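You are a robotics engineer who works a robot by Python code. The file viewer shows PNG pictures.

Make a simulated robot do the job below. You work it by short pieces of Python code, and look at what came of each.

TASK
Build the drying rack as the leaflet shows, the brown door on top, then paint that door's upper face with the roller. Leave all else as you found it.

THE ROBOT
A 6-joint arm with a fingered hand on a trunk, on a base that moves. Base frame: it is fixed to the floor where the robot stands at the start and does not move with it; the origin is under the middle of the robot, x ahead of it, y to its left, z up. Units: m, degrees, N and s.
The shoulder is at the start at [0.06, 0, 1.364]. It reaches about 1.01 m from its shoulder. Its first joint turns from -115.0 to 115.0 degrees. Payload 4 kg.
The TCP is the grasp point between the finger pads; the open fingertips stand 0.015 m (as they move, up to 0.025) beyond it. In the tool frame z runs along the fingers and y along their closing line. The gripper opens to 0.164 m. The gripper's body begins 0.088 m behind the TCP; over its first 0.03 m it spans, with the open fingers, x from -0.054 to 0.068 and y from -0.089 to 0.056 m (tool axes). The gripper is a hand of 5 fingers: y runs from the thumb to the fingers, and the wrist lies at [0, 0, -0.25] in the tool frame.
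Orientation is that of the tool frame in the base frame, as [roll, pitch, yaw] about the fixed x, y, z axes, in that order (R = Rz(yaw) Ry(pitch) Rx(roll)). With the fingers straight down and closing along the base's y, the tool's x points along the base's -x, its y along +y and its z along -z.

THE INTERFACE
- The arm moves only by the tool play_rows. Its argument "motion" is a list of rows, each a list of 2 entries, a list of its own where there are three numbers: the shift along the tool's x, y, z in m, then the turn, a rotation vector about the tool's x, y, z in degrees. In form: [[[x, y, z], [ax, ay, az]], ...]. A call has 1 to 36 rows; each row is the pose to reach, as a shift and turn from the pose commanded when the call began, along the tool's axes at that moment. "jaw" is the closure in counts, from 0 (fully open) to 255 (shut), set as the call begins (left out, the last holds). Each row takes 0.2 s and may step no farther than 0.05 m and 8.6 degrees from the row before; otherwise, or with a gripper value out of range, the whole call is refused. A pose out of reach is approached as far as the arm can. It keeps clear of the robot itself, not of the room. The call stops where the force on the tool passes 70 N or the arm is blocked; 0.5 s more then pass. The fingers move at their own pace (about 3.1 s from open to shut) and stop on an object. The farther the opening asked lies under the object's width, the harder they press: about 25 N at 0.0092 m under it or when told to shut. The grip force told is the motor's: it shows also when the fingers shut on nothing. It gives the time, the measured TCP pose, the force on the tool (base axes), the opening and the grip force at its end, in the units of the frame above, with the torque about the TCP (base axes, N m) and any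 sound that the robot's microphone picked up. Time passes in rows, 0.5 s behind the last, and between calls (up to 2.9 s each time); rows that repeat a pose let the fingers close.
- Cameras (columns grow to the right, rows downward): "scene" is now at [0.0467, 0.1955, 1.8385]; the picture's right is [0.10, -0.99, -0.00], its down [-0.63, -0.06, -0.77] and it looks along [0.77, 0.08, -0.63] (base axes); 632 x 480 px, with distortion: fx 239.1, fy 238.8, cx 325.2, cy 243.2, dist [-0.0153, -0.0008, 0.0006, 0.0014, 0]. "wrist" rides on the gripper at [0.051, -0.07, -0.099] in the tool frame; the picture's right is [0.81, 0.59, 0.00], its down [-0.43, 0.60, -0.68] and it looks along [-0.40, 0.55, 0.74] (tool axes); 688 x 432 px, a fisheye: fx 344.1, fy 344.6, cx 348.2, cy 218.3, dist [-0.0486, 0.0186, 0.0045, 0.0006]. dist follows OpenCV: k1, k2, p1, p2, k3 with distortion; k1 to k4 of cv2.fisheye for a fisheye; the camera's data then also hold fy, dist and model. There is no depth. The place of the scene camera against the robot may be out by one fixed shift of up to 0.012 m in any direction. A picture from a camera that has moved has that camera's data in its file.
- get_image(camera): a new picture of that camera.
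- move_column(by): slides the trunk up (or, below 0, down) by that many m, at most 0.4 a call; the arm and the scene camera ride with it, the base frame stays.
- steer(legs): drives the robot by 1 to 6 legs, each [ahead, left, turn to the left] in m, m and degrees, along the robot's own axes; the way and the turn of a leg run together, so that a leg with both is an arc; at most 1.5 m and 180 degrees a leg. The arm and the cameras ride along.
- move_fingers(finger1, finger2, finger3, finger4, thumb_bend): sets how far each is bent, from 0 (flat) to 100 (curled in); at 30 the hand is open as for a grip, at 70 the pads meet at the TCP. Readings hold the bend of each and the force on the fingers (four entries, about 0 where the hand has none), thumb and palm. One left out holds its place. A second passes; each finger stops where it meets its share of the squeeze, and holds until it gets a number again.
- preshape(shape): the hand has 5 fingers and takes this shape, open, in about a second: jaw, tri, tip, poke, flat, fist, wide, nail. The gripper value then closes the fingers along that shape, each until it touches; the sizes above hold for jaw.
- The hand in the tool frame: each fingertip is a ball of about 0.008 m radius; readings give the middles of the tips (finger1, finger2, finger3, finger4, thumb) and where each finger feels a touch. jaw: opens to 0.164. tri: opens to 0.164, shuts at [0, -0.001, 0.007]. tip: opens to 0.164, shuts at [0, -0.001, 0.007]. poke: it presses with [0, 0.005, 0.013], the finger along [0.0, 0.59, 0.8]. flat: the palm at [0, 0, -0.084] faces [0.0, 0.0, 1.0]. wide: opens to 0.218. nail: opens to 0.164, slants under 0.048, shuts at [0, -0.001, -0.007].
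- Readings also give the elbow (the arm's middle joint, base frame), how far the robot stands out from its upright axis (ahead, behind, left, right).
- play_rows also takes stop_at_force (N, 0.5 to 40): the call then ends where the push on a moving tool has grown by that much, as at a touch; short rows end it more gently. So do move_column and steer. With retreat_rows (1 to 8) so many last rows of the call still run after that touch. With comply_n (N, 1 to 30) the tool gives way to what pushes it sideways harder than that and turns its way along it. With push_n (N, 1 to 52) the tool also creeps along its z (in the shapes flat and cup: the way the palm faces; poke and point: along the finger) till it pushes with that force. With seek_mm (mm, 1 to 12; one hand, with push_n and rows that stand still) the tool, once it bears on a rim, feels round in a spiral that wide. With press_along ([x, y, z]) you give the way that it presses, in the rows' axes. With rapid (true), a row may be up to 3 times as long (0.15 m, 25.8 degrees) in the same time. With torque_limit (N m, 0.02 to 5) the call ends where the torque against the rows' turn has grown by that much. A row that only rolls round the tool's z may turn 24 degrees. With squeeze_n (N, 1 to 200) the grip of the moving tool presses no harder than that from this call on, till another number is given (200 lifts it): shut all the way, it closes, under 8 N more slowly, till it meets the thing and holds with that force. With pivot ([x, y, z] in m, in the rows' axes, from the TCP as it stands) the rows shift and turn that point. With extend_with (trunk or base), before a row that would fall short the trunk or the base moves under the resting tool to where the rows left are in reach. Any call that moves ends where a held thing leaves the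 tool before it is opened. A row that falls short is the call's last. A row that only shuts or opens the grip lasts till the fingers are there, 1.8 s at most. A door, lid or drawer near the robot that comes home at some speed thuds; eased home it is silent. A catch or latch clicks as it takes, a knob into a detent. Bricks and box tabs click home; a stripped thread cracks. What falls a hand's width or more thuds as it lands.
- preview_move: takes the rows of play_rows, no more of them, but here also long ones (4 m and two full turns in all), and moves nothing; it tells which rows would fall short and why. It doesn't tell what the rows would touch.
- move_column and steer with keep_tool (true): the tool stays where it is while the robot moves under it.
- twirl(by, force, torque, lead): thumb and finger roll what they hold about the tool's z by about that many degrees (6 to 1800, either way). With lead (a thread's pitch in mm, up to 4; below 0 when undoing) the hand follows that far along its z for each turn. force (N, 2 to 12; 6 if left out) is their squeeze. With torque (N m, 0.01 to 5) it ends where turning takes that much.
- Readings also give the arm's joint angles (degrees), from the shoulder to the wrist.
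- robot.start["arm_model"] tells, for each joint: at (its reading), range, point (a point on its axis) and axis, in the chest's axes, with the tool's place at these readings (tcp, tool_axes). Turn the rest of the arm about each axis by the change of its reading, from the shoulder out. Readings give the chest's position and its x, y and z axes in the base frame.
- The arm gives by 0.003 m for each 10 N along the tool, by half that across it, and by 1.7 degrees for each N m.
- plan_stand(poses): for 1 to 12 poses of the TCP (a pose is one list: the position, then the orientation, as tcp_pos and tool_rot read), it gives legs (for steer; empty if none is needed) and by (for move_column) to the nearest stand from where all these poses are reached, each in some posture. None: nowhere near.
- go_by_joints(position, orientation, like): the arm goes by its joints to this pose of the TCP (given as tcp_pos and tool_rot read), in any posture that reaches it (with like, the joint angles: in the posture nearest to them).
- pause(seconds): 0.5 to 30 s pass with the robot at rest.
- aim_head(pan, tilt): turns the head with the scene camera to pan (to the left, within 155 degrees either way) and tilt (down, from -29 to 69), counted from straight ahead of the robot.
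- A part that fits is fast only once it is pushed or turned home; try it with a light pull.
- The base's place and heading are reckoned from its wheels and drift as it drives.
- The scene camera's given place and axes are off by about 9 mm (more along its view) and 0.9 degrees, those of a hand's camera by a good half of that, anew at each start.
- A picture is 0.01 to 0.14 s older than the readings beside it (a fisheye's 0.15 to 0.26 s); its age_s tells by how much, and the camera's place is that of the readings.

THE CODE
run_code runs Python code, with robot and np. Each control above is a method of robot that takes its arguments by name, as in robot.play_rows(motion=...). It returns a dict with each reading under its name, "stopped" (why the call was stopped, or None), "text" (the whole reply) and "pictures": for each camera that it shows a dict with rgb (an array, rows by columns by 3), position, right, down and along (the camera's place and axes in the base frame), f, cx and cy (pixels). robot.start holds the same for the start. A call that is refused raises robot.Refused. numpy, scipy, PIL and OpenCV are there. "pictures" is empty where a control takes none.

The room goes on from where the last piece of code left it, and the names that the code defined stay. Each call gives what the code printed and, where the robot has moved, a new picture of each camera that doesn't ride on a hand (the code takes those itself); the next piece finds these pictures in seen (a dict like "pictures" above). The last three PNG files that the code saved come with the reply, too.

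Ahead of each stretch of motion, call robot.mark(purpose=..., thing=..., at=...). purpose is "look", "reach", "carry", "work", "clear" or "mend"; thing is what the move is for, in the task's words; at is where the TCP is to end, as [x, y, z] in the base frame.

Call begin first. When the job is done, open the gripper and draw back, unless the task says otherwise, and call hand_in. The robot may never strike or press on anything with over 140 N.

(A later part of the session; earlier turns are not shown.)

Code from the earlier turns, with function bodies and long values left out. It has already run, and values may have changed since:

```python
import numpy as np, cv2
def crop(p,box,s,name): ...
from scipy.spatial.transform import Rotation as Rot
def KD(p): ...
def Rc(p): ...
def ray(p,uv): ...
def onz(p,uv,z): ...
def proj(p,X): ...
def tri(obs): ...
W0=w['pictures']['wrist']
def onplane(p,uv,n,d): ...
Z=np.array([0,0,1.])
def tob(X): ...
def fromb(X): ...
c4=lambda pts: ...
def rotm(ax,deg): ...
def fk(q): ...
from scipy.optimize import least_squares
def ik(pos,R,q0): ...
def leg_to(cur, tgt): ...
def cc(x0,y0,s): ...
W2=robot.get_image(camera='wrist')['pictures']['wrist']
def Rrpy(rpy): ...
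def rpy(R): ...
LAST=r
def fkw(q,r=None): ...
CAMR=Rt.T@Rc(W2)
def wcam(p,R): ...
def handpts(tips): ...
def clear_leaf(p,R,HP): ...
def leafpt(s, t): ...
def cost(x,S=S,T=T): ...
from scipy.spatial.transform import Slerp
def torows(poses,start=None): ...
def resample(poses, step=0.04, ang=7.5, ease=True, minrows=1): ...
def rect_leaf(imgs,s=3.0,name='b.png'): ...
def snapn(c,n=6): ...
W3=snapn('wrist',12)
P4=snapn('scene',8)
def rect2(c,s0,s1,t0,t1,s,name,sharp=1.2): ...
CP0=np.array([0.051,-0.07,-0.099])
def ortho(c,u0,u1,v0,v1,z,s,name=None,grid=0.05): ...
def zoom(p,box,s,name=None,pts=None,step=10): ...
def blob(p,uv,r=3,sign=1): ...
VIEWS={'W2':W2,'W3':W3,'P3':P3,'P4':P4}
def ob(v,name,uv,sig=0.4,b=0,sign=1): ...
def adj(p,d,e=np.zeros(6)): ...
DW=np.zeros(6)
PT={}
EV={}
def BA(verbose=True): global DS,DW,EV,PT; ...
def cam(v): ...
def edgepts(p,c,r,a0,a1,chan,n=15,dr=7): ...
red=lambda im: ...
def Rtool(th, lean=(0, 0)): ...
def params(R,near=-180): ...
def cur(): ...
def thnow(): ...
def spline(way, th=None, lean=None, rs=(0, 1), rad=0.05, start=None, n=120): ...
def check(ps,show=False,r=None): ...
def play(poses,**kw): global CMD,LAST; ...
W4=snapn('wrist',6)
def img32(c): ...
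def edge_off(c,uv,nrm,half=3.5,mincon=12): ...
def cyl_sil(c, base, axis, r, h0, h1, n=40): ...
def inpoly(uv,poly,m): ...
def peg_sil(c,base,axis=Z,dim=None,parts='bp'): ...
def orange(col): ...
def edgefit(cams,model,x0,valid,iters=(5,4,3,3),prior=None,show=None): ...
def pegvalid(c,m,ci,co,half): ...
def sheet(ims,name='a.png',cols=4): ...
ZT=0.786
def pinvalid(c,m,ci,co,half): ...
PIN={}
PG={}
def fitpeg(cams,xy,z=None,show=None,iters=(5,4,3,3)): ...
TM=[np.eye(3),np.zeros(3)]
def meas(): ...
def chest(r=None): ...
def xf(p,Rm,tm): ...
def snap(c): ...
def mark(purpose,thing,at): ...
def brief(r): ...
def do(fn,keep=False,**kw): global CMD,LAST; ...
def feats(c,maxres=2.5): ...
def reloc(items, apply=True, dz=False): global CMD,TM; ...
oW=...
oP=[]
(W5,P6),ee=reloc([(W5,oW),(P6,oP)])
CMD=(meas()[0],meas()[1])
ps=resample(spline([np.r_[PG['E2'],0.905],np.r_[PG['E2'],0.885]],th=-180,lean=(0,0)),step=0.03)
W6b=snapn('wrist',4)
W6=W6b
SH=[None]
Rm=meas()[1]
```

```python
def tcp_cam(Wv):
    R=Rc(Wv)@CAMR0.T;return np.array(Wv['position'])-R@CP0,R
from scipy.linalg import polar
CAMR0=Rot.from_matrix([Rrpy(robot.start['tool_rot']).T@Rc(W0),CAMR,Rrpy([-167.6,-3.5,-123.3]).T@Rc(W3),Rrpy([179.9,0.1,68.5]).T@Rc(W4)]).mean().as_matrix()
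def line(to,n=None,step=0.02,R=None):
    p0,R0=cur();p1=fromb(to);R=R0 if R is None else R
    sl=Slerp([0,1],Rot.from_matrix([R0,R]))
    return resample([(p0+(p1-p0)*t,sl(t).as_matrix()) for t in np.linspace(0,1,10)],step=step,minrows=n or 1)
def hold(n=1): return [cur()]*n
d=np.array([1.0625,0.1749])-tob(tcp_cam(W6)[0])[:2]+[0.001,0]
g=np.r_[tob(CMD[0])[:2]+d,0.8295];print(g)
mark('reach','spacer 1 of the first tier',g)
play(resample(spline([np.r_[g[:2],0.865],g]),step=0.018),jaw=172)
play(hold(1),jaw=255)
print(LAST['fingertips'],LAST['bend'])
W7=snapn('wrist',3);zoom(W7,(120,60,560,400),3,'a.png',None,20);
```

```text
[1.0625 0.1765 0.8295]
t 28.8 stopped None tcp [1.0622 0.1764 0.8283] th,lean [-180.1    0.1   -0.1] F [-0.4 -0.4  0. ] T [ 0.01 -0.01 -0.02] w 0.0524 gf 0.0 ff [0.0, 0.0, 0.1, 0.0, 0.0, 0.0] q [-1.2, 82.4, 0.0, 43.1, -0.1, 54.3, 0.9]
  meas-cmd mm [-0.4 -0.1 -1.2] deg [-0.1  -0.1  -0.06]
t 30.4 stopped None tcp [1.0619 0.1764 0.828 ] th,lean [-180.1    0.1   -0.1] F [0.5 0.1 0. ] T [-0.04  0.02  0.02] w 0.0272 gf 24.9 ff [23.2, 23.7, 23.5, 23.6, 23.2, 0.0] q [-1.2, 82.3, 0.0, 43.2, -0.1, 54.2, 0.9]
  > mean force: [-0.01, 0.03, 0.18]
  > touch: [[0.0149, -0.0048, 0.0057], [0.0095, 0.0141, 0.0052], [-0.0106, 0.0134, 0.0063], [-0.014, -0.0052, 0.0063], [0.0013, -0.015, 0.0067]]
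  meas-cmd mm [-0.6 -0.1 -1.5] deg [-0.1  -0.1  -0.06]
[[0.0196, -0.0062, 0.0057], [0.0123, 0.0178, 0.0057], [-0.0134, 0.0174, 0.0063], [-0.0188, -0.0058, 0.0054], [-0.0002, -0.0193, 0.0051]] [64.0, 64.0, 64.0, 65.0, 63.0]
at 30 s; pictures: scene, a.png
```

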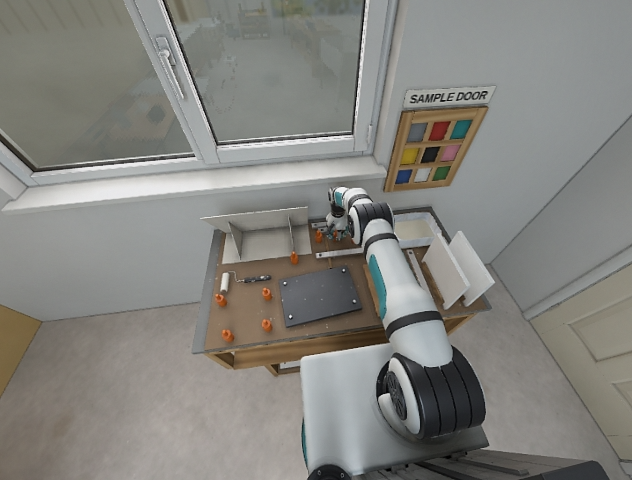

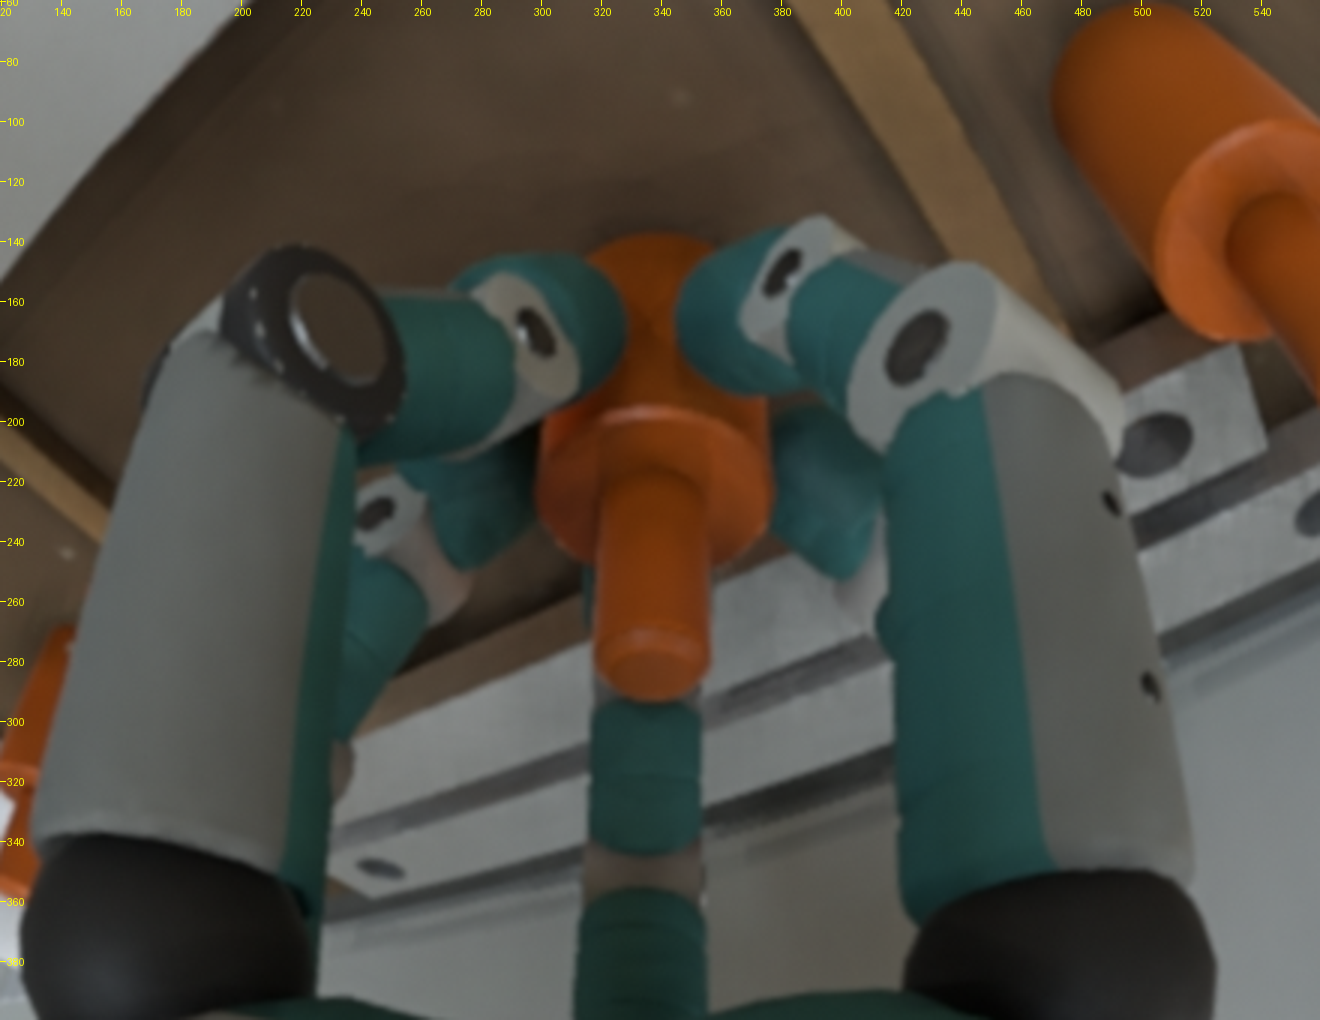

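```python
def toolcam(Wv):
    d=dict(Wv);d['position']=CP0.copy();d['right'],d['down'],d['along']=CAMR0.T;return adj(d,DW)
def heldvalid(c,m,ci,co,half):
    uv,nr,n1,k=m;ok=(orange(ci)>0.13)&(orange(co)<0.11)
    teal=(co[:,1]-co[:,0])>8
    ok&=~(teal&(uv[:,1]<198))
    ok[:n1]&=~inpoly(uv[:n1],uv[n1:],half*0.8);ok[n1:]&=~inpoly(uv[n1:],uv[:n1],half*0.8);return ok
PEGN=np.array([0.0151,0.045,0.00605,0.073])
def heldpeg(Wv,show=None,x0=(0,0,0.042,0,0)):
    def ax(x): a_=np.array([x[3],x[4],-1]);return a_/np.linalg.norm(a_)
    x,n_,rms=edgefit([toolcam(Wv)],lambda c,x:peg_sil(c,np.array(x[:3]),ax(x),PEGN),x0,heldvalid,iters=(7,5,4,3),prior=lambda x:np.r_[x[3:5]/0.1],show=show)
    print('held base',x[:3]*1000,'tilt deg',np.degrees(x[3:5]),'centre at tips',(x[:2]+x[3:5]*(x[2]-0.006))*1000,n_,round(rms,2));return x
SH=[None];heldpeg(W7,SH)
pin=np.array([0.8660,0.1791])
hov=np.r_[pin,0.816+0.03+0.042]
mark('carry','spacer 1 of the first tier',np.r_[pin,0.845])
ps=resample(spline([np.r_[g[:2],0.90],np.r_[pin,0.90],hov],rad=0.04),step=0.03);check(ps);play(ps)
W8=snapn('wrist',4);heldpeg(W8,SH)
print(edgefit([cam(W8)],lambda c,x:cyl_sil(c,fromb([x[0],x[1],0.802]),Z,0.006,0,x[2]),np.r_[pin,0.014],pinvalid,iters=(5,4,3,2.5),show=SH),tob(tcp_cam(W8)[0]))
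sheet(SH,'b.png');zoom(W8,(120,0,560,340),3,'a.png',None,20);
```

```text
held base [ 1.0828  0.1245 35.6569] tilt deg [ 2.6048 -2.2054] centre at tips [ 2.4311 -1.017 ] 51 0.34
rows 10 ik err 0.0 q min [-2. 48.  0. 44.  0. 28.  1.] max [ -1.  80.   0. 104.   0.  55.   1.]
t 32.9 stopped None tcp [0.8668 0.1779 0.8877] th,lean [-180.1   -0.2   -0.2] F [ 0.3  0.1 -0.2] T [-0.01  0.01  0.01] w 0.0272 gf 24.0 ff [23.6, 23.9, 22.7, 23.3, 22.6, 0.0] q [-1.8, 48.5, 0.0, 104.0, -0.2, 27.5, 1.6]
  > touch: [[0.0146, -0.0045, 0.0058], [0.0099, 0.014, 0.0062], [-0.0098, 0.0136, 0.0064], [-0.014, -0.0049, 0.0059], [0.0004, -0.0149, 0.0057]]
  meas-cmd mm [ 0.8 -1.2 -0.3] deg [-0.2   0.2  -0.06]
held base [ 1.0518  0.3256 36.115 ] tilt deg [ 2.2014 -1.7982] centre at tips [ 2.2089 -0.6195] 47 0.37
(array([0.866 , 0.1812, 0.0139]), np.int64(49), np.float64(0.26184459748496025)) [0.8671 0.1792 0.8869]
at 33 s; pictures: scene, b.png, a.png
```

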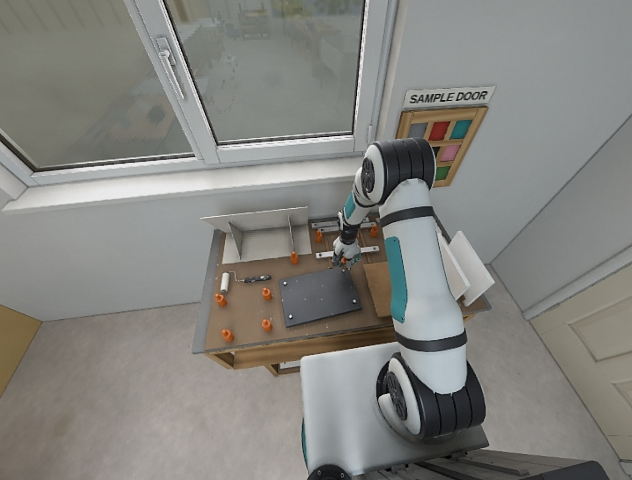

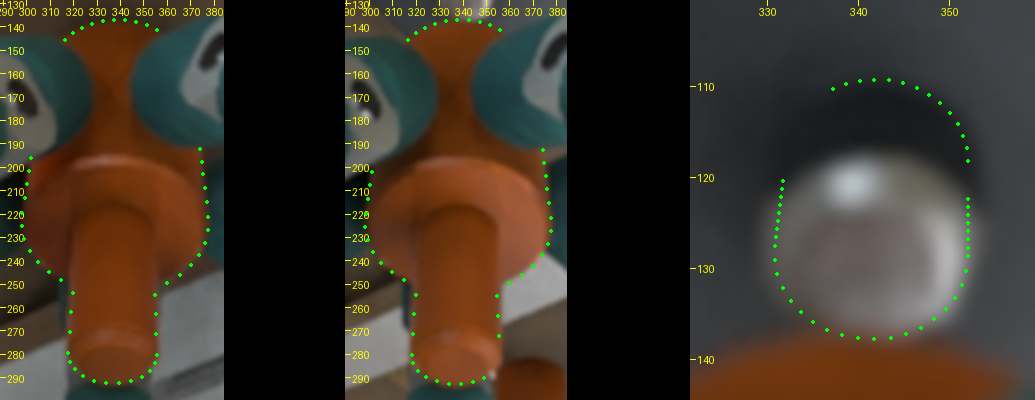

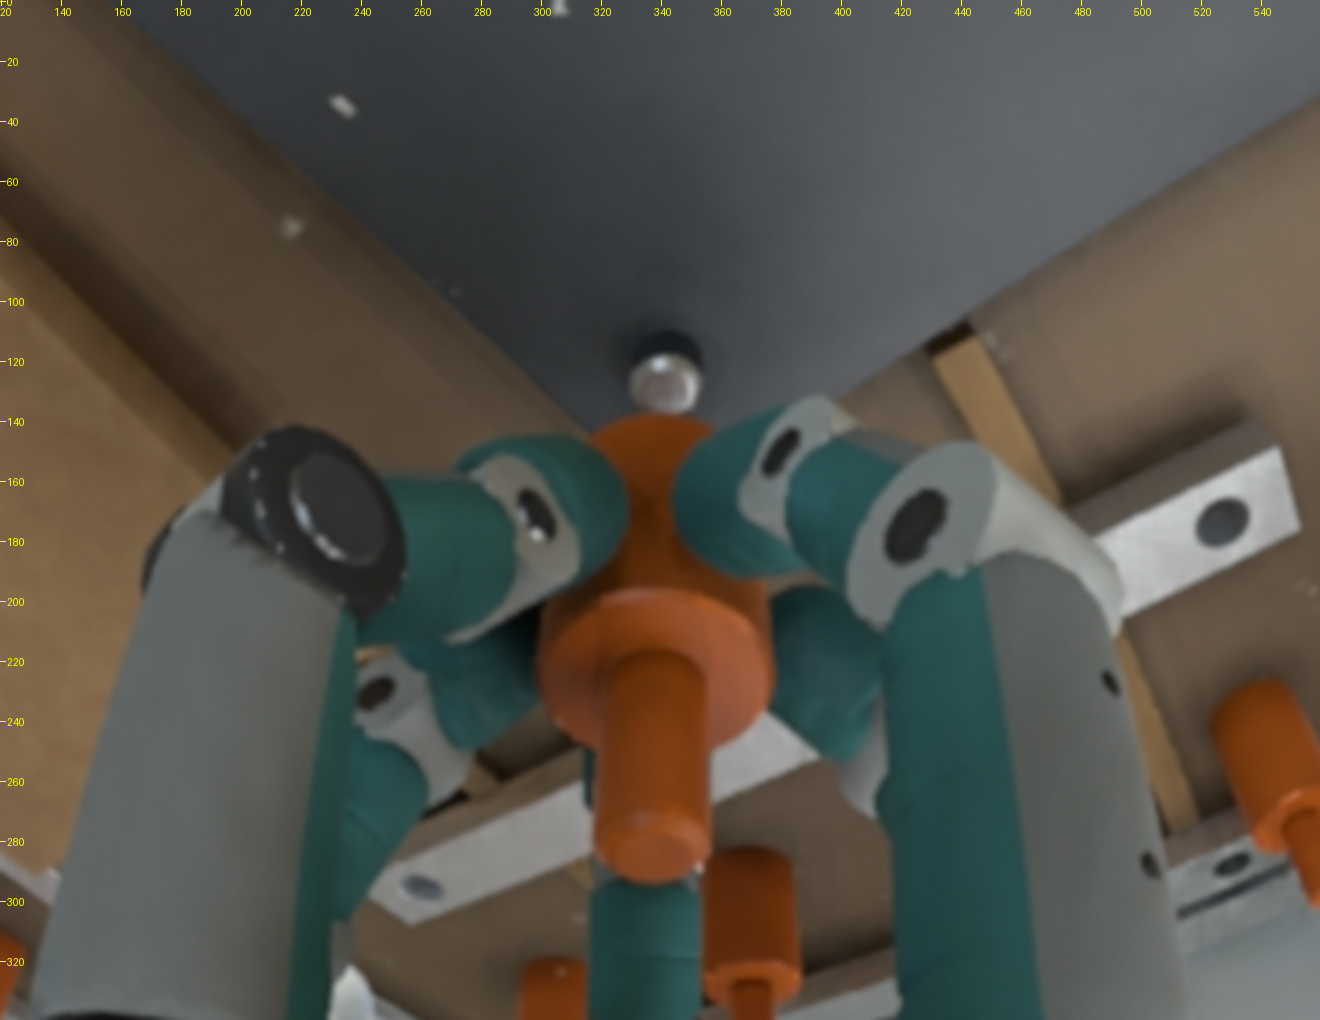

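```python
def tipcentre(r=None):
    t=np.array((r or LAST)['fingertips'])[:,:2];s=least_squares(lambda x:np.linalg.norm(t-x[:2],axis=1)-x[2],[0,0,0.02]);return s.x
def heldpeg(Wv,show=None,z0=0.042,cen=None):
    cen=tipcentre()[:2] if cen is None else cen
    def ax(x): a_=np.array([x[3],x[4],-1]);return a_/np.linalg.norm(a_)
    def dim(x): return np.array([0.015+x[5],0.045,0.006+x[5],0.073])
    x,n_,rms=edgefit([toolcam(Wv)],lambda c,x:peg_sil(c,np.array(x[:3]),ax(x),dim(x)),np.r_[cen,z0,0,0,0.0003],heldvalid,iters=(7,5,4,3),prior=lambda x:np.r_[x[3:5]/0.1,(x[:2]+x[3:5]*(x[2]-0.006)-cen)/0.0006,(x[2]-z0)/0.003],show=show)
    print('held base',x[:3]*1000,'tilt deg',np.degrees(x[3:5]),'centre at tips',(x[:2]+x[3:5]*(x[2]-0.006))*1000,'by tips',cen*1000,'dr',round(x[5]*1000,2),n_,round(rms,2));return x
SH=[None];x7=heldpeg(W7,SH);x8=heldpeg(W8,SH)
# free-standing neighbour for comparison
print(edgefit([cam(W7)],lambda c,x:peg_sil(c,fromb(x[:3]),Z,np.array([0.015+x[3],0.045,0.006+x[3],0.073])),np.r_[1.0734,0.2615,ZT,0.0003],pegvalid,show=SH),tob(tcp_cam(W7)[0]))
for r_ in (0.006,0.0063,0.0066):
    print(edgefit([cam(W8)],lambda c,x:cyl_sil(c,fromb([x[0],x[1],0.802]),Z,r_,0,0.0135),np.r_[pin],pinvalid,iters=(5,4,3,2.5)))
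for n,uv in (('s1',(233,34.5)),('t1',(216.5,75.5))): print(n,tob(PT[n]),tob(onz(cam(W8),[blob(W8,uv,6)],PT[n][2])))
print(tob(PT['h1L']),tob(onz(cam(W8),[blob(W8,(527,174),11,-1)],PT['h1L'][2])))
print(tob(PT['h1R']),tob(onz(cam(W8),[blob(W8,(260.5,295),8,-1)],PT['h1R'][2])))
sheet(SH,'b.png')
```

```text
held base [-0.5458  2.1853 39.6356] tilt deg [ 1.5528 -0.821 ] centre at tips [0.3658 1.7033] by tips [0.2379 1.4178] dr 0.68 49 0.2
held base [-0.5461  2.2337 39.7487] tilt deg [ 1.3826 -0.5943] centre at tips [0.2683 1.8836] by tips [0.2379 1.4178] dr 0.7 48 0.25
(array([1.0745, 0.2619, 0.7835, 0.001 ]), np.int64(68), np.float64(0.13632326358460783)) [1.0637 0.175  0.8259]
(array([0.866 , 0.1811]), np.int64(47), np.float64(0.21577199786198287))
(array([0.866, 0.181]), np.int64(48), np.float64(0.2489326176795659))
(array([0.8659, 0.1811]), np.int64(47), np.float64(0.3843670557451581))
s1 [0.7846 0.1628 0.8032] [[0.7854 0.1649 0.8032]]
t1 [0.7961 0.128  0.7856] [[0.7972 0.1306 0.7856]]
[0.9688 0.2677 0.8062] [[0.9682 0.2698 0.8062]]
[0.966  0.0091 0.8068] [[0.9653 0.0134 0.8068]]
at 33 s; pictures: b.png
```

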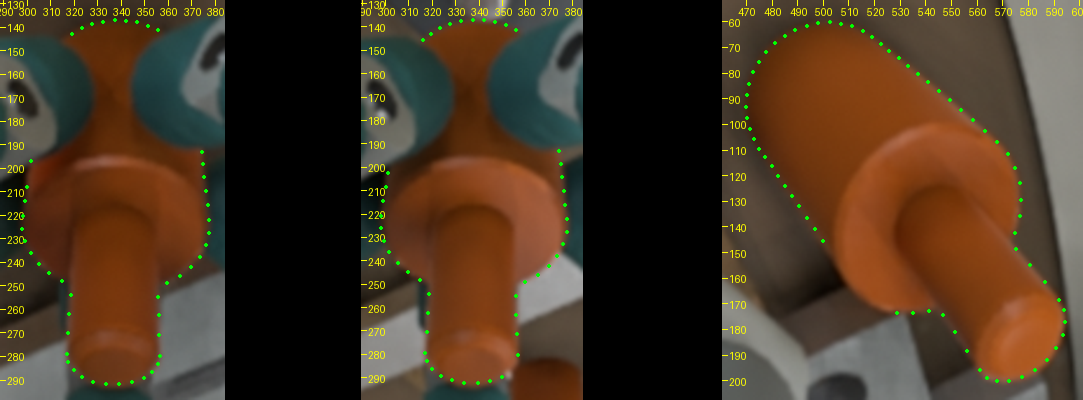

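```python
foot=np.array([-0.0003,0.0019,0.04])
d=np.array([0.866,0.1811])-tob(tcp_cam(W8)[0]+tcp_cam(W8)[1]@foot)[:2];print(d)
t=tob(CMD[0])[:2]+d
mark('work','spacer 1 of the first tier',np.r_[t,0.845])
play(resample(spline([np.r_[t,0.875],np.r_[t,0.863]]),step=0.015)+[(fromb(np.r_[t,z]),CMD[1]) for z in (0.859,0.855,0.851,0.847,0.844,0.841)],stop_at_force=14)
W9=snapn('wrist',2);zoom(W9,(120,0,560,340),2,'a.png',None,20);
```

```text
[-0.0028  0.0024]
t 35.4 stopped None tcp [0.863  0.1797 0.8446] th,lean [-180.   -0.   -0.] F [-2.1 -1.5 12.9] T [ 0.05 -0.04  0.  ] w 0.0273 gf 24.9 ff [25.8, 26.1, 23.4, 22.8, 24.3, 0.0] q [-2.0, 54.4, 0.0, 101.6, 0.0, 23.9, 1.7]
  > touch: [[0.0149, -0.0044, 0.0061], [0.0099, 0.0133, 0.0056], [-0.01, 0.0133, 0.0054], [-0.014, -0.0042, 0.0066], [0.001, -0.015, 0.0053]]
  meas-cmd mm [-0.2 -1.8  3.6] deg [-0.    0.    0.04]
at 35 s; pictures: scene, a.png
```

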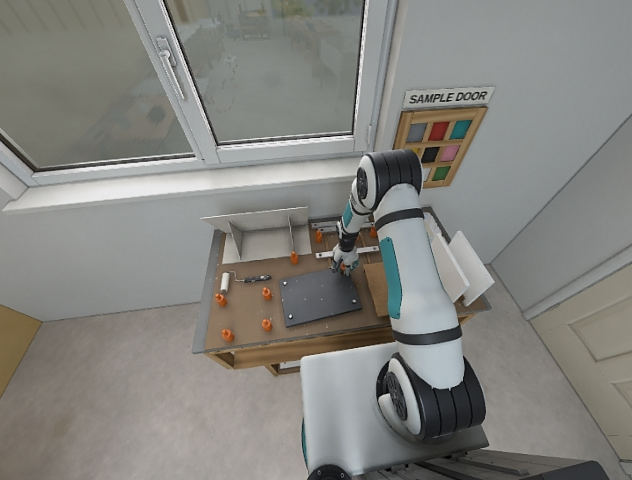

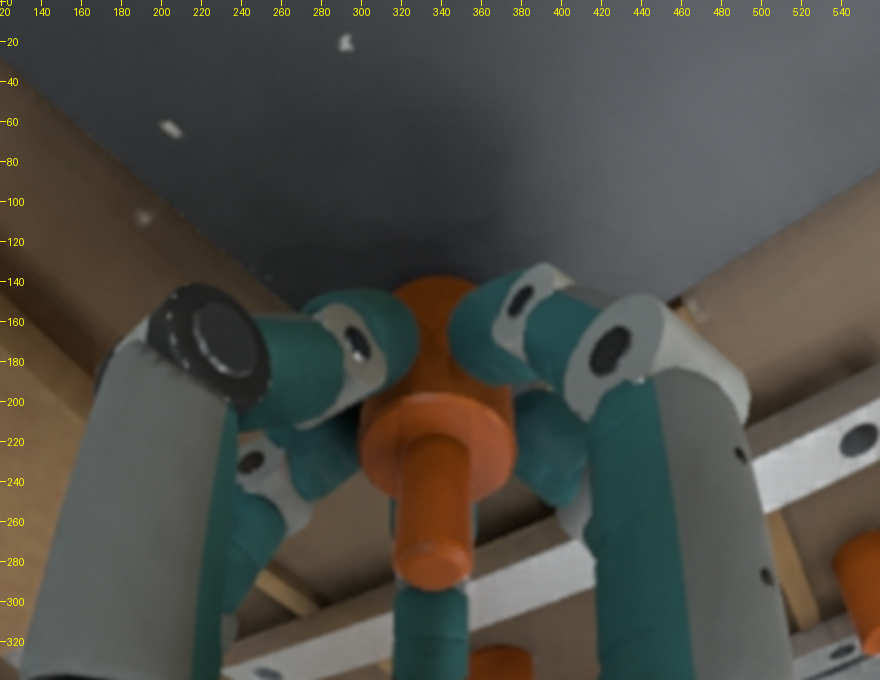

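```python
R_=CMD[1]
play([(fromb(np.r_[t,z]),R_) for z in (0.839,0.837,0.837)])
play([(fromb(np.r_[t,z]),R_) for z in (0.842,0.846,0.848,0.848)])
```

```text
t 36.2 stopped None tcp [0.8631 0.1799 0.8442] th,lean [-180.     0.2    0. ] F [-1.7 -1.1 19.4] T [0.09 0.01 0.04] w 0.0279 gf 25.2 ff [26.2, 25.9, 25.1, 25.4, 26.5, 0.0] q [-2.0, 54.5, 0.0, 101.5, 0.1, 23.7, 1.5]
  > touch: [[0.0151, -0.0042, 0.0053], [0.0095, 0.0133, 0.0058], [-0.0098, 0.0129, 0.0049], [-0.0142, -0.005, 0.0063], [0.0009, -0.0149, 0.0045]]
  meas-cmd mm [-0.  -1.6  7.2] deg [ 0.   -0.2   0.04]
t 37.2 stopped None tcp [0.8629 0.1809 0.8462] th,lean [-180.1    0.1   -0.1] F [ 2.3 -0.3 -1. ] T [-0.03 -0.04 -0.01] w 0.0279 gf 25.4 ff [24.1, 25.3, 25.3, 24.2, 23.2, 0.1] q [-2.1, 53.8, 0.0, 102.3, -0.2, 23.7, 1.9]
  > touch: [[0.0148, -0.0038, 0.0059], [0.0105, 0.0138, 0.0055], [-0.0101, 0.0134, 0.0055], [-0.0142, -0.0046, 0.0065], [0.0011, -0.0136, 0.0057]]
  meas-cmd mm [-0.2 -0.6 -1.8] deg [-0.1  -0.1  -0.06]
at 37 s; pictures: scene
```

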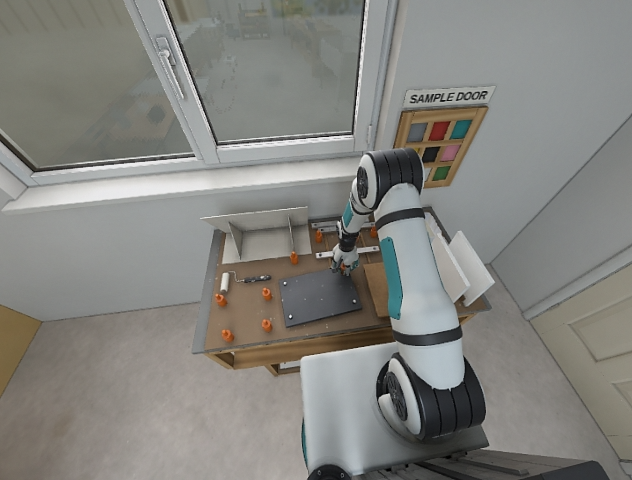

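```python
PIN['pFR']=np.array([0.866,0.180])
play([(fromb(np.r_[t,z]),R_) for z in (0.845,0.843)])
def leave(way,th=None,lean=None,jaw=160,n=2,step=0.035,rs=(0,1),rad=0.04):
    ps=hold(n)+resample(spline(way,th=th,lean=lean,rad=rad,rs=rs),step=step)
    assert check(ps)<1;return play(ps,jaw=jaw)
mark('reach','spacer 2 of the first tier',np.r_[PG['E3'],0.83])
xy=PG['E3']+[0.001,0]
leave([np.r_[t,0.915],np.r_[xy,0.915],np.r_[xy,0.885]],n=3)
Wh=snapn('wrist',3);SH=[None];print(fitpeg([cam(Wh)],xy,show=SH,iters=(7,6,4,3)),tob(tcp_cam(Wh)[0]))
zoom(Wh,(0,0,688,432),2,'a.png',None,20);sheet(SH,'b.png')
for z in (0.80,0.83): print(tob(onz(cam(W6),[(12,245),(48,160)],z)))
W10=Wh
```

```text
t 37.7 stopped None tcp [0.8634 0.1794 0.844 ] th,lean [-180.     0.1   -0.1] F [-0.6  0.1  5.5] T [ 0.06 -0.03 -0.02] w 0.0279 gf 24.7 ff [24.7, 25.3, 25.1, 24.5, 24.5, 0.1] q [-2.0, 54.2, 0.0, 102.0, -0.1, 23.6, 1.7]
  > touch: [[0.0154, -0.0044, 0.0068], [0.0099, 0.014, 0.0054], [-0.0103, 0.0134, 0.0045], [-0.0134, -0.0049, 0.0059], [0.0013, -0.0149, 0.0052]]
  meas-cmd mm [ 0.2 -2.   1. ] deg [-0.1  -0.1   0.04]
rows 13 ik err 0.0 q min [-2. 47.  0. 56.  0. 24. -7.] max [  6.  72.   0. 104.   0.  53.   2.]
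t 42.4 stopped None tcp [1.0413 0.0854 0.8842] th,lean [-180.1   -0.    -0.1] F [-0.7  0.2 -0.5] T [0.01 0.02 0.  ] w 0.0613 gf 0.1 ff [0.0, 0.0, 0.0, 0.1, 0.1, 0.0] q [6.2, 71.1, 0.0, 56.7, 0.0, 52.2, -6.6]
  meas-cmd mm [-0.2 -1.6 -0.8] deg [-0.1   0.   -0.06]
(array([1.0426, 0.0862]), np.int64(49), np.float64(0.24)) [1.0412 0.0848 0.8835]
[[ 0.9076 -0.2673  0.8   ]
 [ 0.9198 -0.0428  0.8   ]]
[[ 0.9205 -0.1866  0.83  ]
 [ 0.9307  0.0017  0.83  ]]
at 42 s; pictures: scene, a.png, b.png
```

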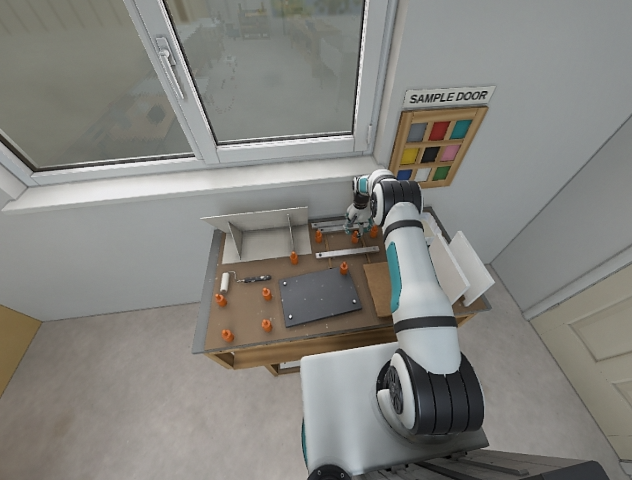

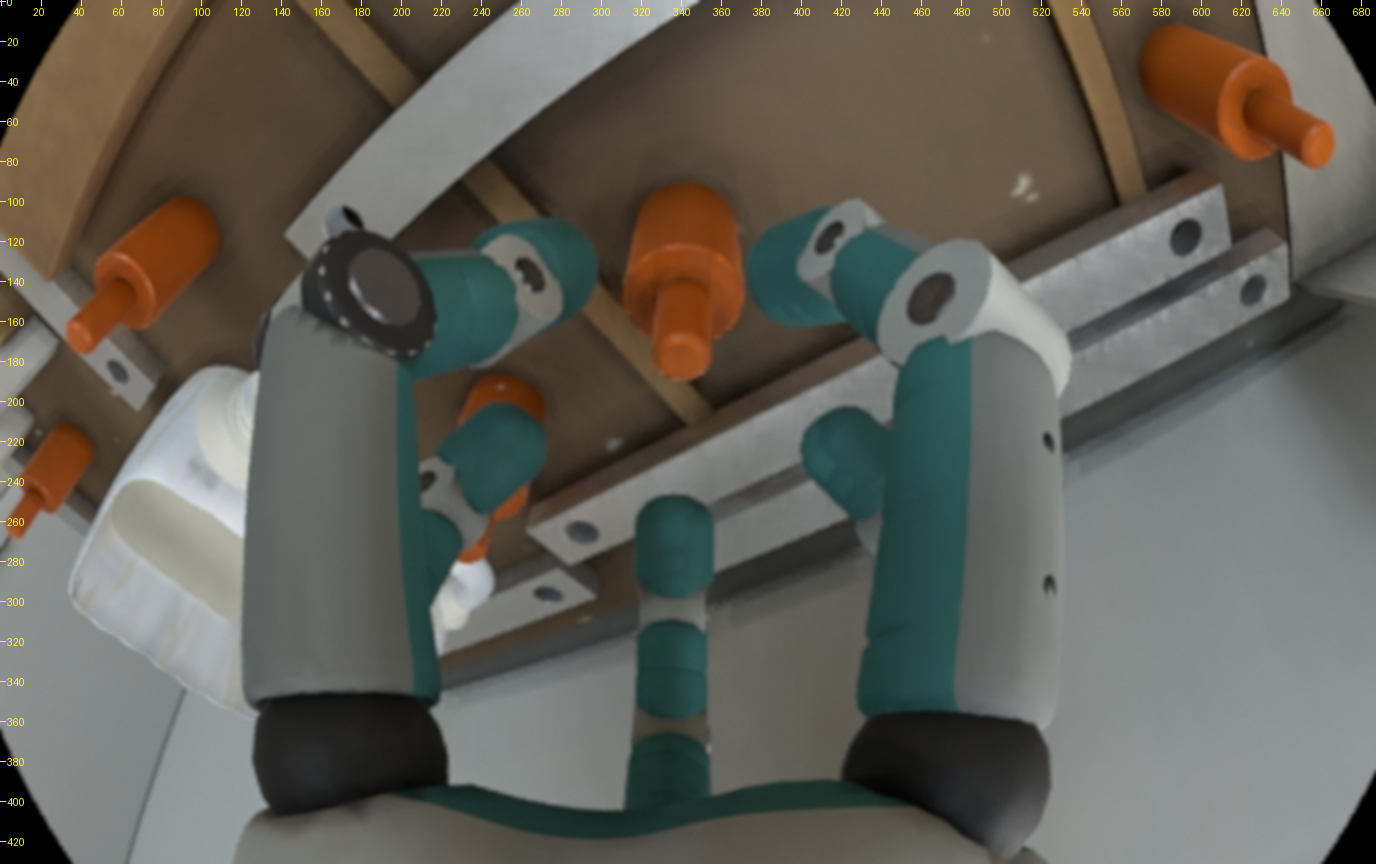

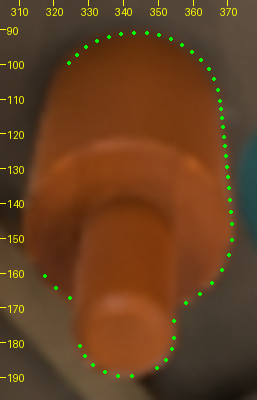

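```python
PEG=np.array([0.0156,0.045,0.0065,0.073])
def pegvalid(c,m,ci,co,half):
    uv,nr,n1,k=m;ok=(orange(ci)>0.11)&(orange(ci)-orange(co)>0.06)&(orange(co)<0.16)&~((co[:,1]-co[:,0])>12)
    ok[:n1]&=~inpoly(uv[:n1],uv[n1:],half*0.8);ok[n1:]&=~inpoly(uv[n1:],uv[:n1],half*0.8);return ok
def grab_peg(name,label,Wh=None,zg=0.8295):
    Wh=Wh or snapn('wrist',3);pc,Rc_=tcp_cam(Wh)
    xy,n_,rms=fitpeg([cam(Wh)],PG[name],iters=(8,6,4,3));print('peg',xy,n_,rms)
    assert n_>25 and rms<0.6 and np.linalg.norm(xy-PG[name])<0.008
    d=xy-tob(pc+Rc_@np.array([0,0.0013,0]))[:2]
    g=np.r_[tob(CMD[0])[:2]+d,zg];mark('reach',label,g)
    play(resample(spline([np.r_[g[:2],zg+0.035],g]),step=0.018),jaw=175)
    play(hold(1),jaw=255)
    assert 0.025<LAST['grip_width']<0.031 and min(LAST['finger forces'][:5])>12
    return g
def pinfit(Wv,xy,show=None):
    return edgefit([cam(Wv)],lambda c,x:cyl_sil(c,fromb([x[0],x[1],0.802]),Z,0.0063,0,0.0135),np.r_[xy],pinvalid,iters=(6,4,3,2.5),show=show)
g=grab_peg('E3','spacer 2 of the first tier',Wh)
pin=PIN['pNR']
mark('carry','spacer 2 of the first tier',np.r_[pin,0.845])
ps=resample(spline([np.r_[g[:2],0.90],(0.82,0.09,0.905),np.r_[pin,0.905],np.r_[pin,0.89]],rad=0.05),step=0.035);check(ps);play(ps)
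Wh=snapn('wrist',3);SH=[None];xh=heldpeg(Wh,SH);pf=pinfit(Wh,pin,SH);print(pf,tob(tcp_cam(Wh)[0]))
SH.append(zoom(Wh,(140,0,540,300),1.3,None,None,40));sheet(SH)
```

```text
peg [1.0424 0.0858] 70 0.38
t 43.8 stopped None tcp [1.043  0.0865 0.8283] th,lean [-180.1    0.1   -0.1] F [ 0.5 -0.  -0.7] T [-0.02  0.   -0.02] w 0.0511 gf 0.1 ff [0.1, 0.0, 0.1, 0.0, 0.1, 0.0] q [6.1, 78.6, 0.0, 50.8, 0.0, 50.5, -6.5]
  meas-cmd mm [ 1.6 -1.7 -1.2] deg [-0.1  -0.1  -0.06]
t 45.5 stopped None tcp [1.0427 0.0863 0.8282] th,lean [-180.1    0.1   -0.1] F [ 0.3  0.3 -0.6] T [-0.01  0.03 -0.01] w 0.0272 gf 24.7 ff [22.0, 23.5, 22.5, 24.1, 23.2, 0.1] q [6.1, 78.6, 0.0, 50.8, 0.0, 50.5, -6.5]
  > mean force: [0.08, 0.06, 0.12]
  > touch: [[0.0149, -0.0041, 0.0058], [0.0093, 0.0119, 0.0066], [-0.0101, 0.0132, 0.006], [-0.0161, -0.0053, 0.0057], [0.0001, -0.0159, 0.0055]]
  meas-cmd mm [ 1.3 -1.8 -1.3] deg [-0.1  -0.1  -0.06]
rows 13 ik err 0.0 q min [-0. 37.  0. 52.  0. 11. -9.] max [  8.  76.   0. 131.   0.  51.  -1.]
t 48.7 stopped None tcp [0.7163 0.1636 0.8895] th,lean [-180.1    0.1   -0.1] F [-0.7  0.2 -1. ] T [0. 0. 0.] w 0.0272 gf 25.0 ff [21.8, 22.7, 23.7, 24.9, 23.5, 0.1] q [-0.1, 37.9, 0.0, 131.2, -0.3, 10.8, 0.0]
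  > touch: [[0.0143, -0.0045, 0.0057], [0.0093, 0.0122, 0.0057], [-0.0099, 0.0128, 0.0065], [-0.0158, -0.0045, 0.0053], [0.0005, -0.0158, 0.0057]]
  meas-cmd mm [-0.9 -1.  -0.5] deg [-0.1  -0.1  -0.06]
held base [-1.3048  1.0055 40.9557] tilt deg [ 0.4023 -0.148 ] centre at tips [-1.0593  0.9152] by tips [-1.1444 -0.5636] dr 0.78 49 0.19
(array([0.7165, 0.1656]), np.int64(49), np.float64(0.3209829963548616)) [0.7173 0.1636 0.889 ]
at 49 s; pictures: scene, a.png
```

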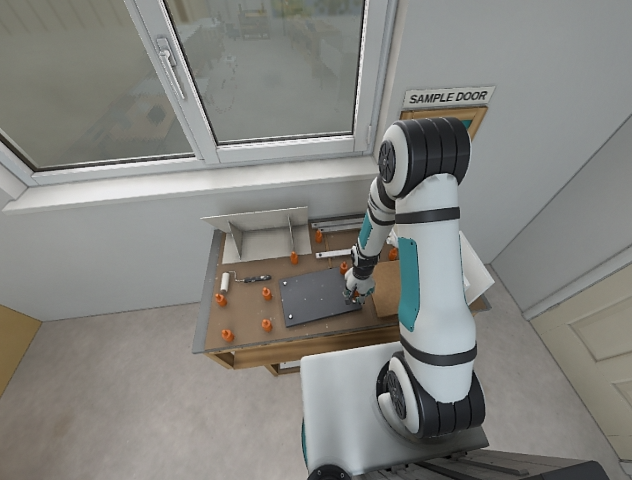

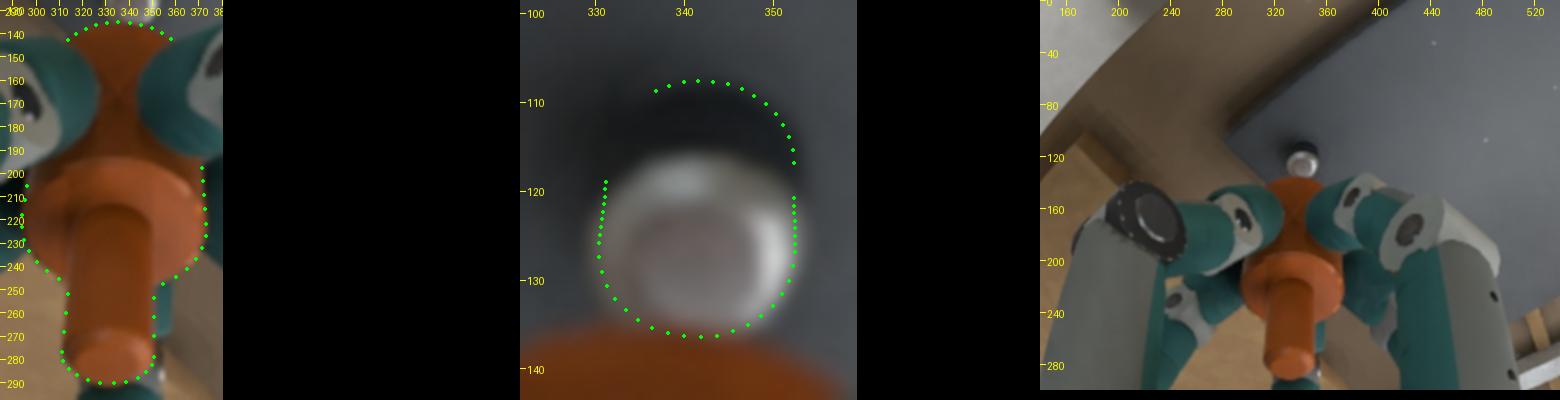

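```python
def seat_peg(Wh,xh,pxy,zseat,label):
    pc,Rc_=tcp_cam(Wh);d=pxy-tob(pc+Rc_@xh[:3])[:2];t=tob(CMD[0])[:2]+d;print('shift',d*1000)
    assert np.linalg.norm(d)<0.008
    mark('work',label,np.r_[t,zseat]);R_=CMD[1]
    r=play(resample(spline([np.r_[t,zseat+0.03],np.r_[t,zseat+0.018]]),step=0.015)+[(fromb(np.r_[t,zseat+dz]),R_) for dz in (0.014,0.010,0.006,0.002,-0.001,-0.003)],stop_at_force=14)
    return t
t=seat_peg(Wh,xh,pf[0],0.8445,'spacer 2 of the first tier')
PIN['pNR']=np.array([0.7166,0.1648])
sheet([zoom(W10,(20,160,300,380),2.8,None,None,20),zoom(W6,(0,200,140,370),3.6,None,None,20),zoom(P4,(385,205,465,255),10,None),zoom(W2,(0,70,110,260),3.3,None,None,20)],cols=2)
```

```text
shift [-1.7297  3.378 ]
t 51.4 stopped None tcp [0.716  0.167  0.8454] th,lean [-180.1   -0.    -0.2] F [-0.7  0.4 12.3] T [-0.02  0.01  0.03] w 0.0275 gf 25.4 ff [23.5, 23.7, 25.7, 26.3, 24.8, 0.0] q [-0.6, 45.8, 0.0, 128.2, -0.4, 6.0, 0.6]
  > touch: [[0.0145, -0.0046, 0.0064], [0.0086, 0.0121, 0.0061], [-0.0097, 0.0129, 0.0061], [-0.0153, -0.0048, 0.0055], [0.0005, -0.0157, 0.0057]]
  meas-cmd mm [ 0.6 -1.   3.9] deg [-0.2   0.   -0.06]
at 51 s; pictures: scene, a.png
```

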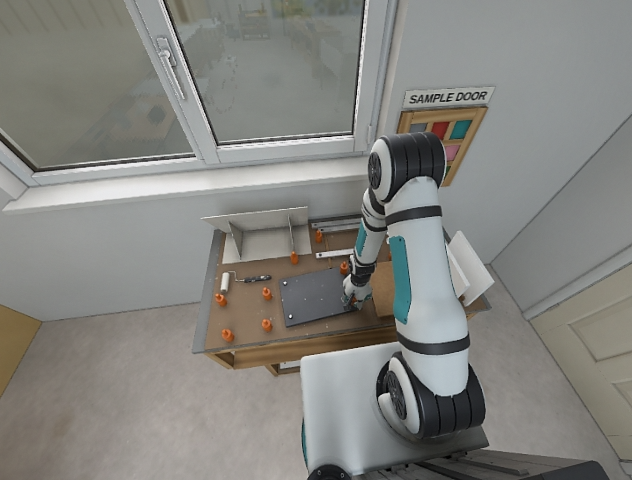

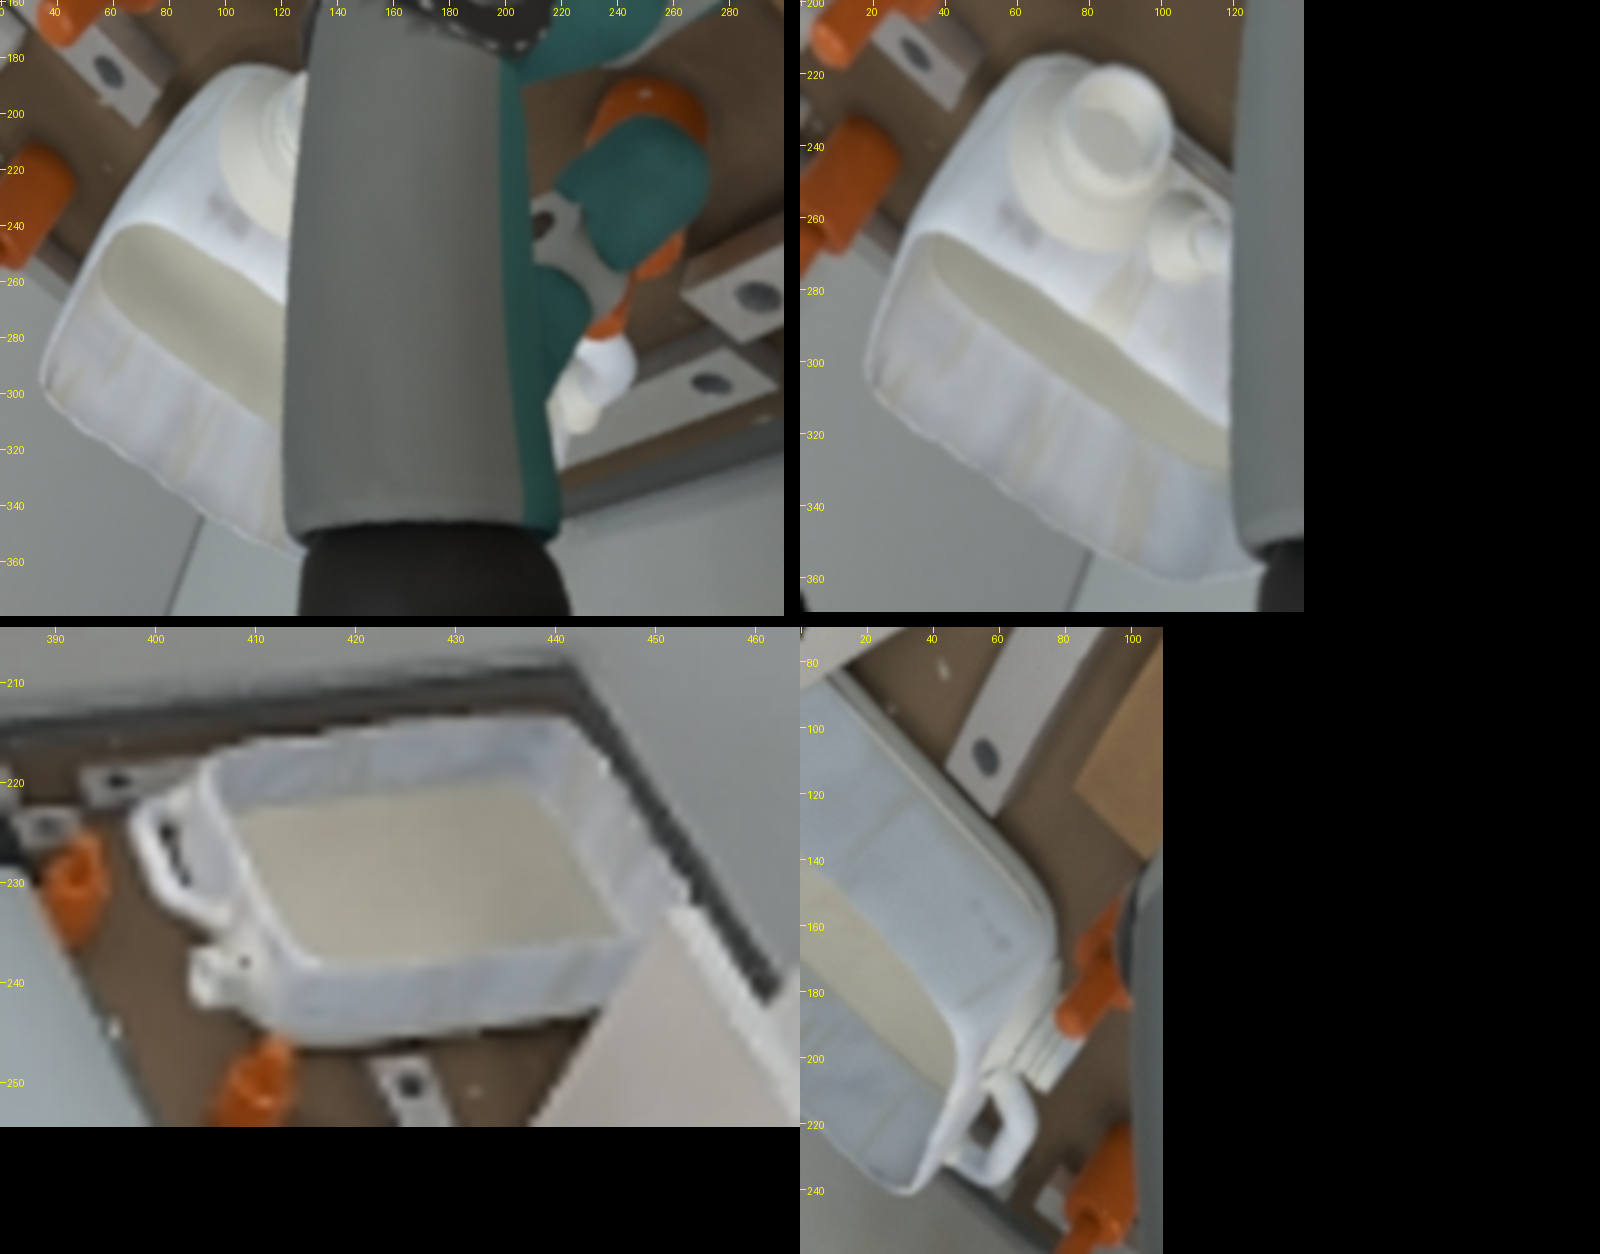

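```python
def T3(*o):
    X,e=tri([(cam(v),uv) for v,uv in o]);return tob(X),[tuple(float(a) for a in x) for x in e]
print('handle far corner',T3((W10,(238,290)),('P4',(398.6,223.5)),('W2',(57,234))))
print('handle near corner',T3(('P4',(401.5,231.5)),('W2',(67,219))))
print('rim FL',T3(('P4',(405,219)),('W2',(32,240))))
print('rim NL',T3(('P4',(415,238)),('W2',(48,192)),(W10,(67,238))))
print('rim NR..FR',T3(('P4',(442,214)),(W6,(105,361))))
print('spout',T3(('P4',(404.5,239.5)),(W6,(88,233))))
print('rail5 hole',T3(('P4',(396.3,219.8)),(W10,(273.3,296.3)),('W4',(269.7,355))))
print('rail2 R',T3(('P4',(389.2,224.3)),(W10,(290,265.3)),('W4',(276.3,347.7))))
print('rail2 L',T3(('P3',(343.4,229.7)),(W10,(592,118))))
print('rail3 L',T3(('P3',(337.3,224.9)),(W10,(626,145)),('W4',(415.2,316.5))))
print('rail3 R',T3(('P3',(382,219.9)),(W6,(261,299.5)),('W4',(298.7,352.3))))
print('rail4 far',T3(('P4',(425.6,250.3)),(W10,(58,185)),('W2',(56,109))))
print('peg behind',T3((W6,(2,268)),(W10,(7,263))), tob(onz(cam(W10),[(7,263)],0.859)))
print('door corners',tob(onz(cam('P4'),[(422.7,256.3),(443.5,300.6)],0.818)),tob(onz(cam('W2'),[(83,118)],0.818)))
print('rail4 near',tob(onz(cam('P4'),[(446.6,296)],0.801)))
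```

```text
handle far corner (array([ 1.1045, -0.0678,  0.8218]), [(0.5, -2.5), (0.2, -0.2), (-0.3, 0.8)])
handle near corner (array([ 1.0475, -0.0639,  0.8199]), [(0.1, -0.2), (0.6, -0.1)])
rim FL (array([ 1.1019, -0.0942,  0.8559]), [(0.2, -0.1), (0.6, 0.0)])
rim NL (array([ 0.9616, -0.0953,  0.8622]), [(0.5, -0.1), (-0.6, 2.2), (1.6, -3.9)])
rim NR..FR (array([ 1.1172, -0.3173,  0.8476]), [(-0.1, -0.5), (-0.8, -1.7)])
spout (array([ 0.9927, -0.0604,  0.8183]), [(0.0, -0.1), (-0.0, -0.4)])
rail5 hole (array([ 1.1517, -0.0758,  0.7988]), [(0.1, 0.1), (0.2, -0.8), (0.3, 0.4)])
rail2 R (array([ 1.1182, -0.0207,  0.807 ]), [(0.1, -0.0), (0.7, -1.1), (0.0, 0.3)])
rail2 L (array([1.1242, 0.2388, 0.8017]), [(-0.0, -0.2), (-0.6, -1.1)])
rail3 L (array([1.1607, 0.2656, 0.8057]), [(0.1, -0.1), (-0.3, -1.1), (0.4, 0.0)])
rail3 R (array([1.1576, 0.0075, 0.8067]), [(0.1, -0.1), (-1.6, -1.1), (0.9, 0.1)])
rail4 far (array([ 0.9215, -0.1535,  0.7985]), [(-0.1, -0.1), (0.1, -1.2), (-0.7, -0.1)])
peg behind (array([ 0.7759, -1.2281,  0.5497]), [(0.2, 0.4), (-0.2, -0.4)]) [[ 0.913  -0.2567  0.859 ]]
door corners [[ 0.8756 -0.1121  0.818 ]
 [ 0.6368 -0.1085  0.818 ]] [[ 0.8781 -0.1089  0.818 ]]
rail4 near [[ 0.6617 -0.1423  0.801 ]]
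at 51 s; pictures: none, as the robot has not moved
```

```python
def release(way,dz=0.003,n=3,jaw=165,**kw):
    p,R=cur();st=(p+[0,0,dz],R);th0=thnow()[0]
    ps=[st]*n+resample(spline(way,th=kw.get('th',th0),lean=kw.get('lean'),rad=kw.get('rad',0.04),rs=kw.get('rs',(0.15,0.9))),step=kw.get('step',0.035))
    assert check(ps)<1;return play(ps,jaw=jaw)
xy=PG['E4']+[0.002,-0.001];PG['E4']=xy
mark('reach','spacer 3 of the first tier',np.r_[xy,0.83])
release([np.r_[t,0.915],np.r_[xy,0.915],np.r_[xy,0.888]],th=-198,jaw=170)
Wh=snapn('wrist',3);SH=[None];print(fitpeg([cam(Wh)],xy,show=SH,iters=(7,6,4,3)),tob(tcp_cam(Wh)[0]))
zoom(Wh,(0,0,688,432),2,'a.png',None,20);W11=Wh
```

```text
rows 18 ik err 0.0 q min [-1. 35.  0. 35.  0.  6. -2.] max [ 14.  82.   0. 131.   1.  63.   4.]
t 55.6 stopped None tcp [ 1.0628 -0.0179  0.8857] th,lean [-197.9   -0.     0. ] F [-0.2  0.5 -0.6] T [-0.03  0.01  0.01] w 0.0567 gf 0.1 ff [0.1, 0.0, 0.0, 0.0, 0.0, 0.0] q [14.1, 80.8, 0.0, 37.1, 0.0, 62.0, 3.4]
  meas-cmd mm [ 0.  -2.4 -2.3] deg [0.   0.   0.14]
(array([ 1.0628, -0.0145]), np.int64(62), np.float64(0.32)) [ 1.0641 -0.0177  0.8848]
at 56 s; pictures: scene, a.png
```

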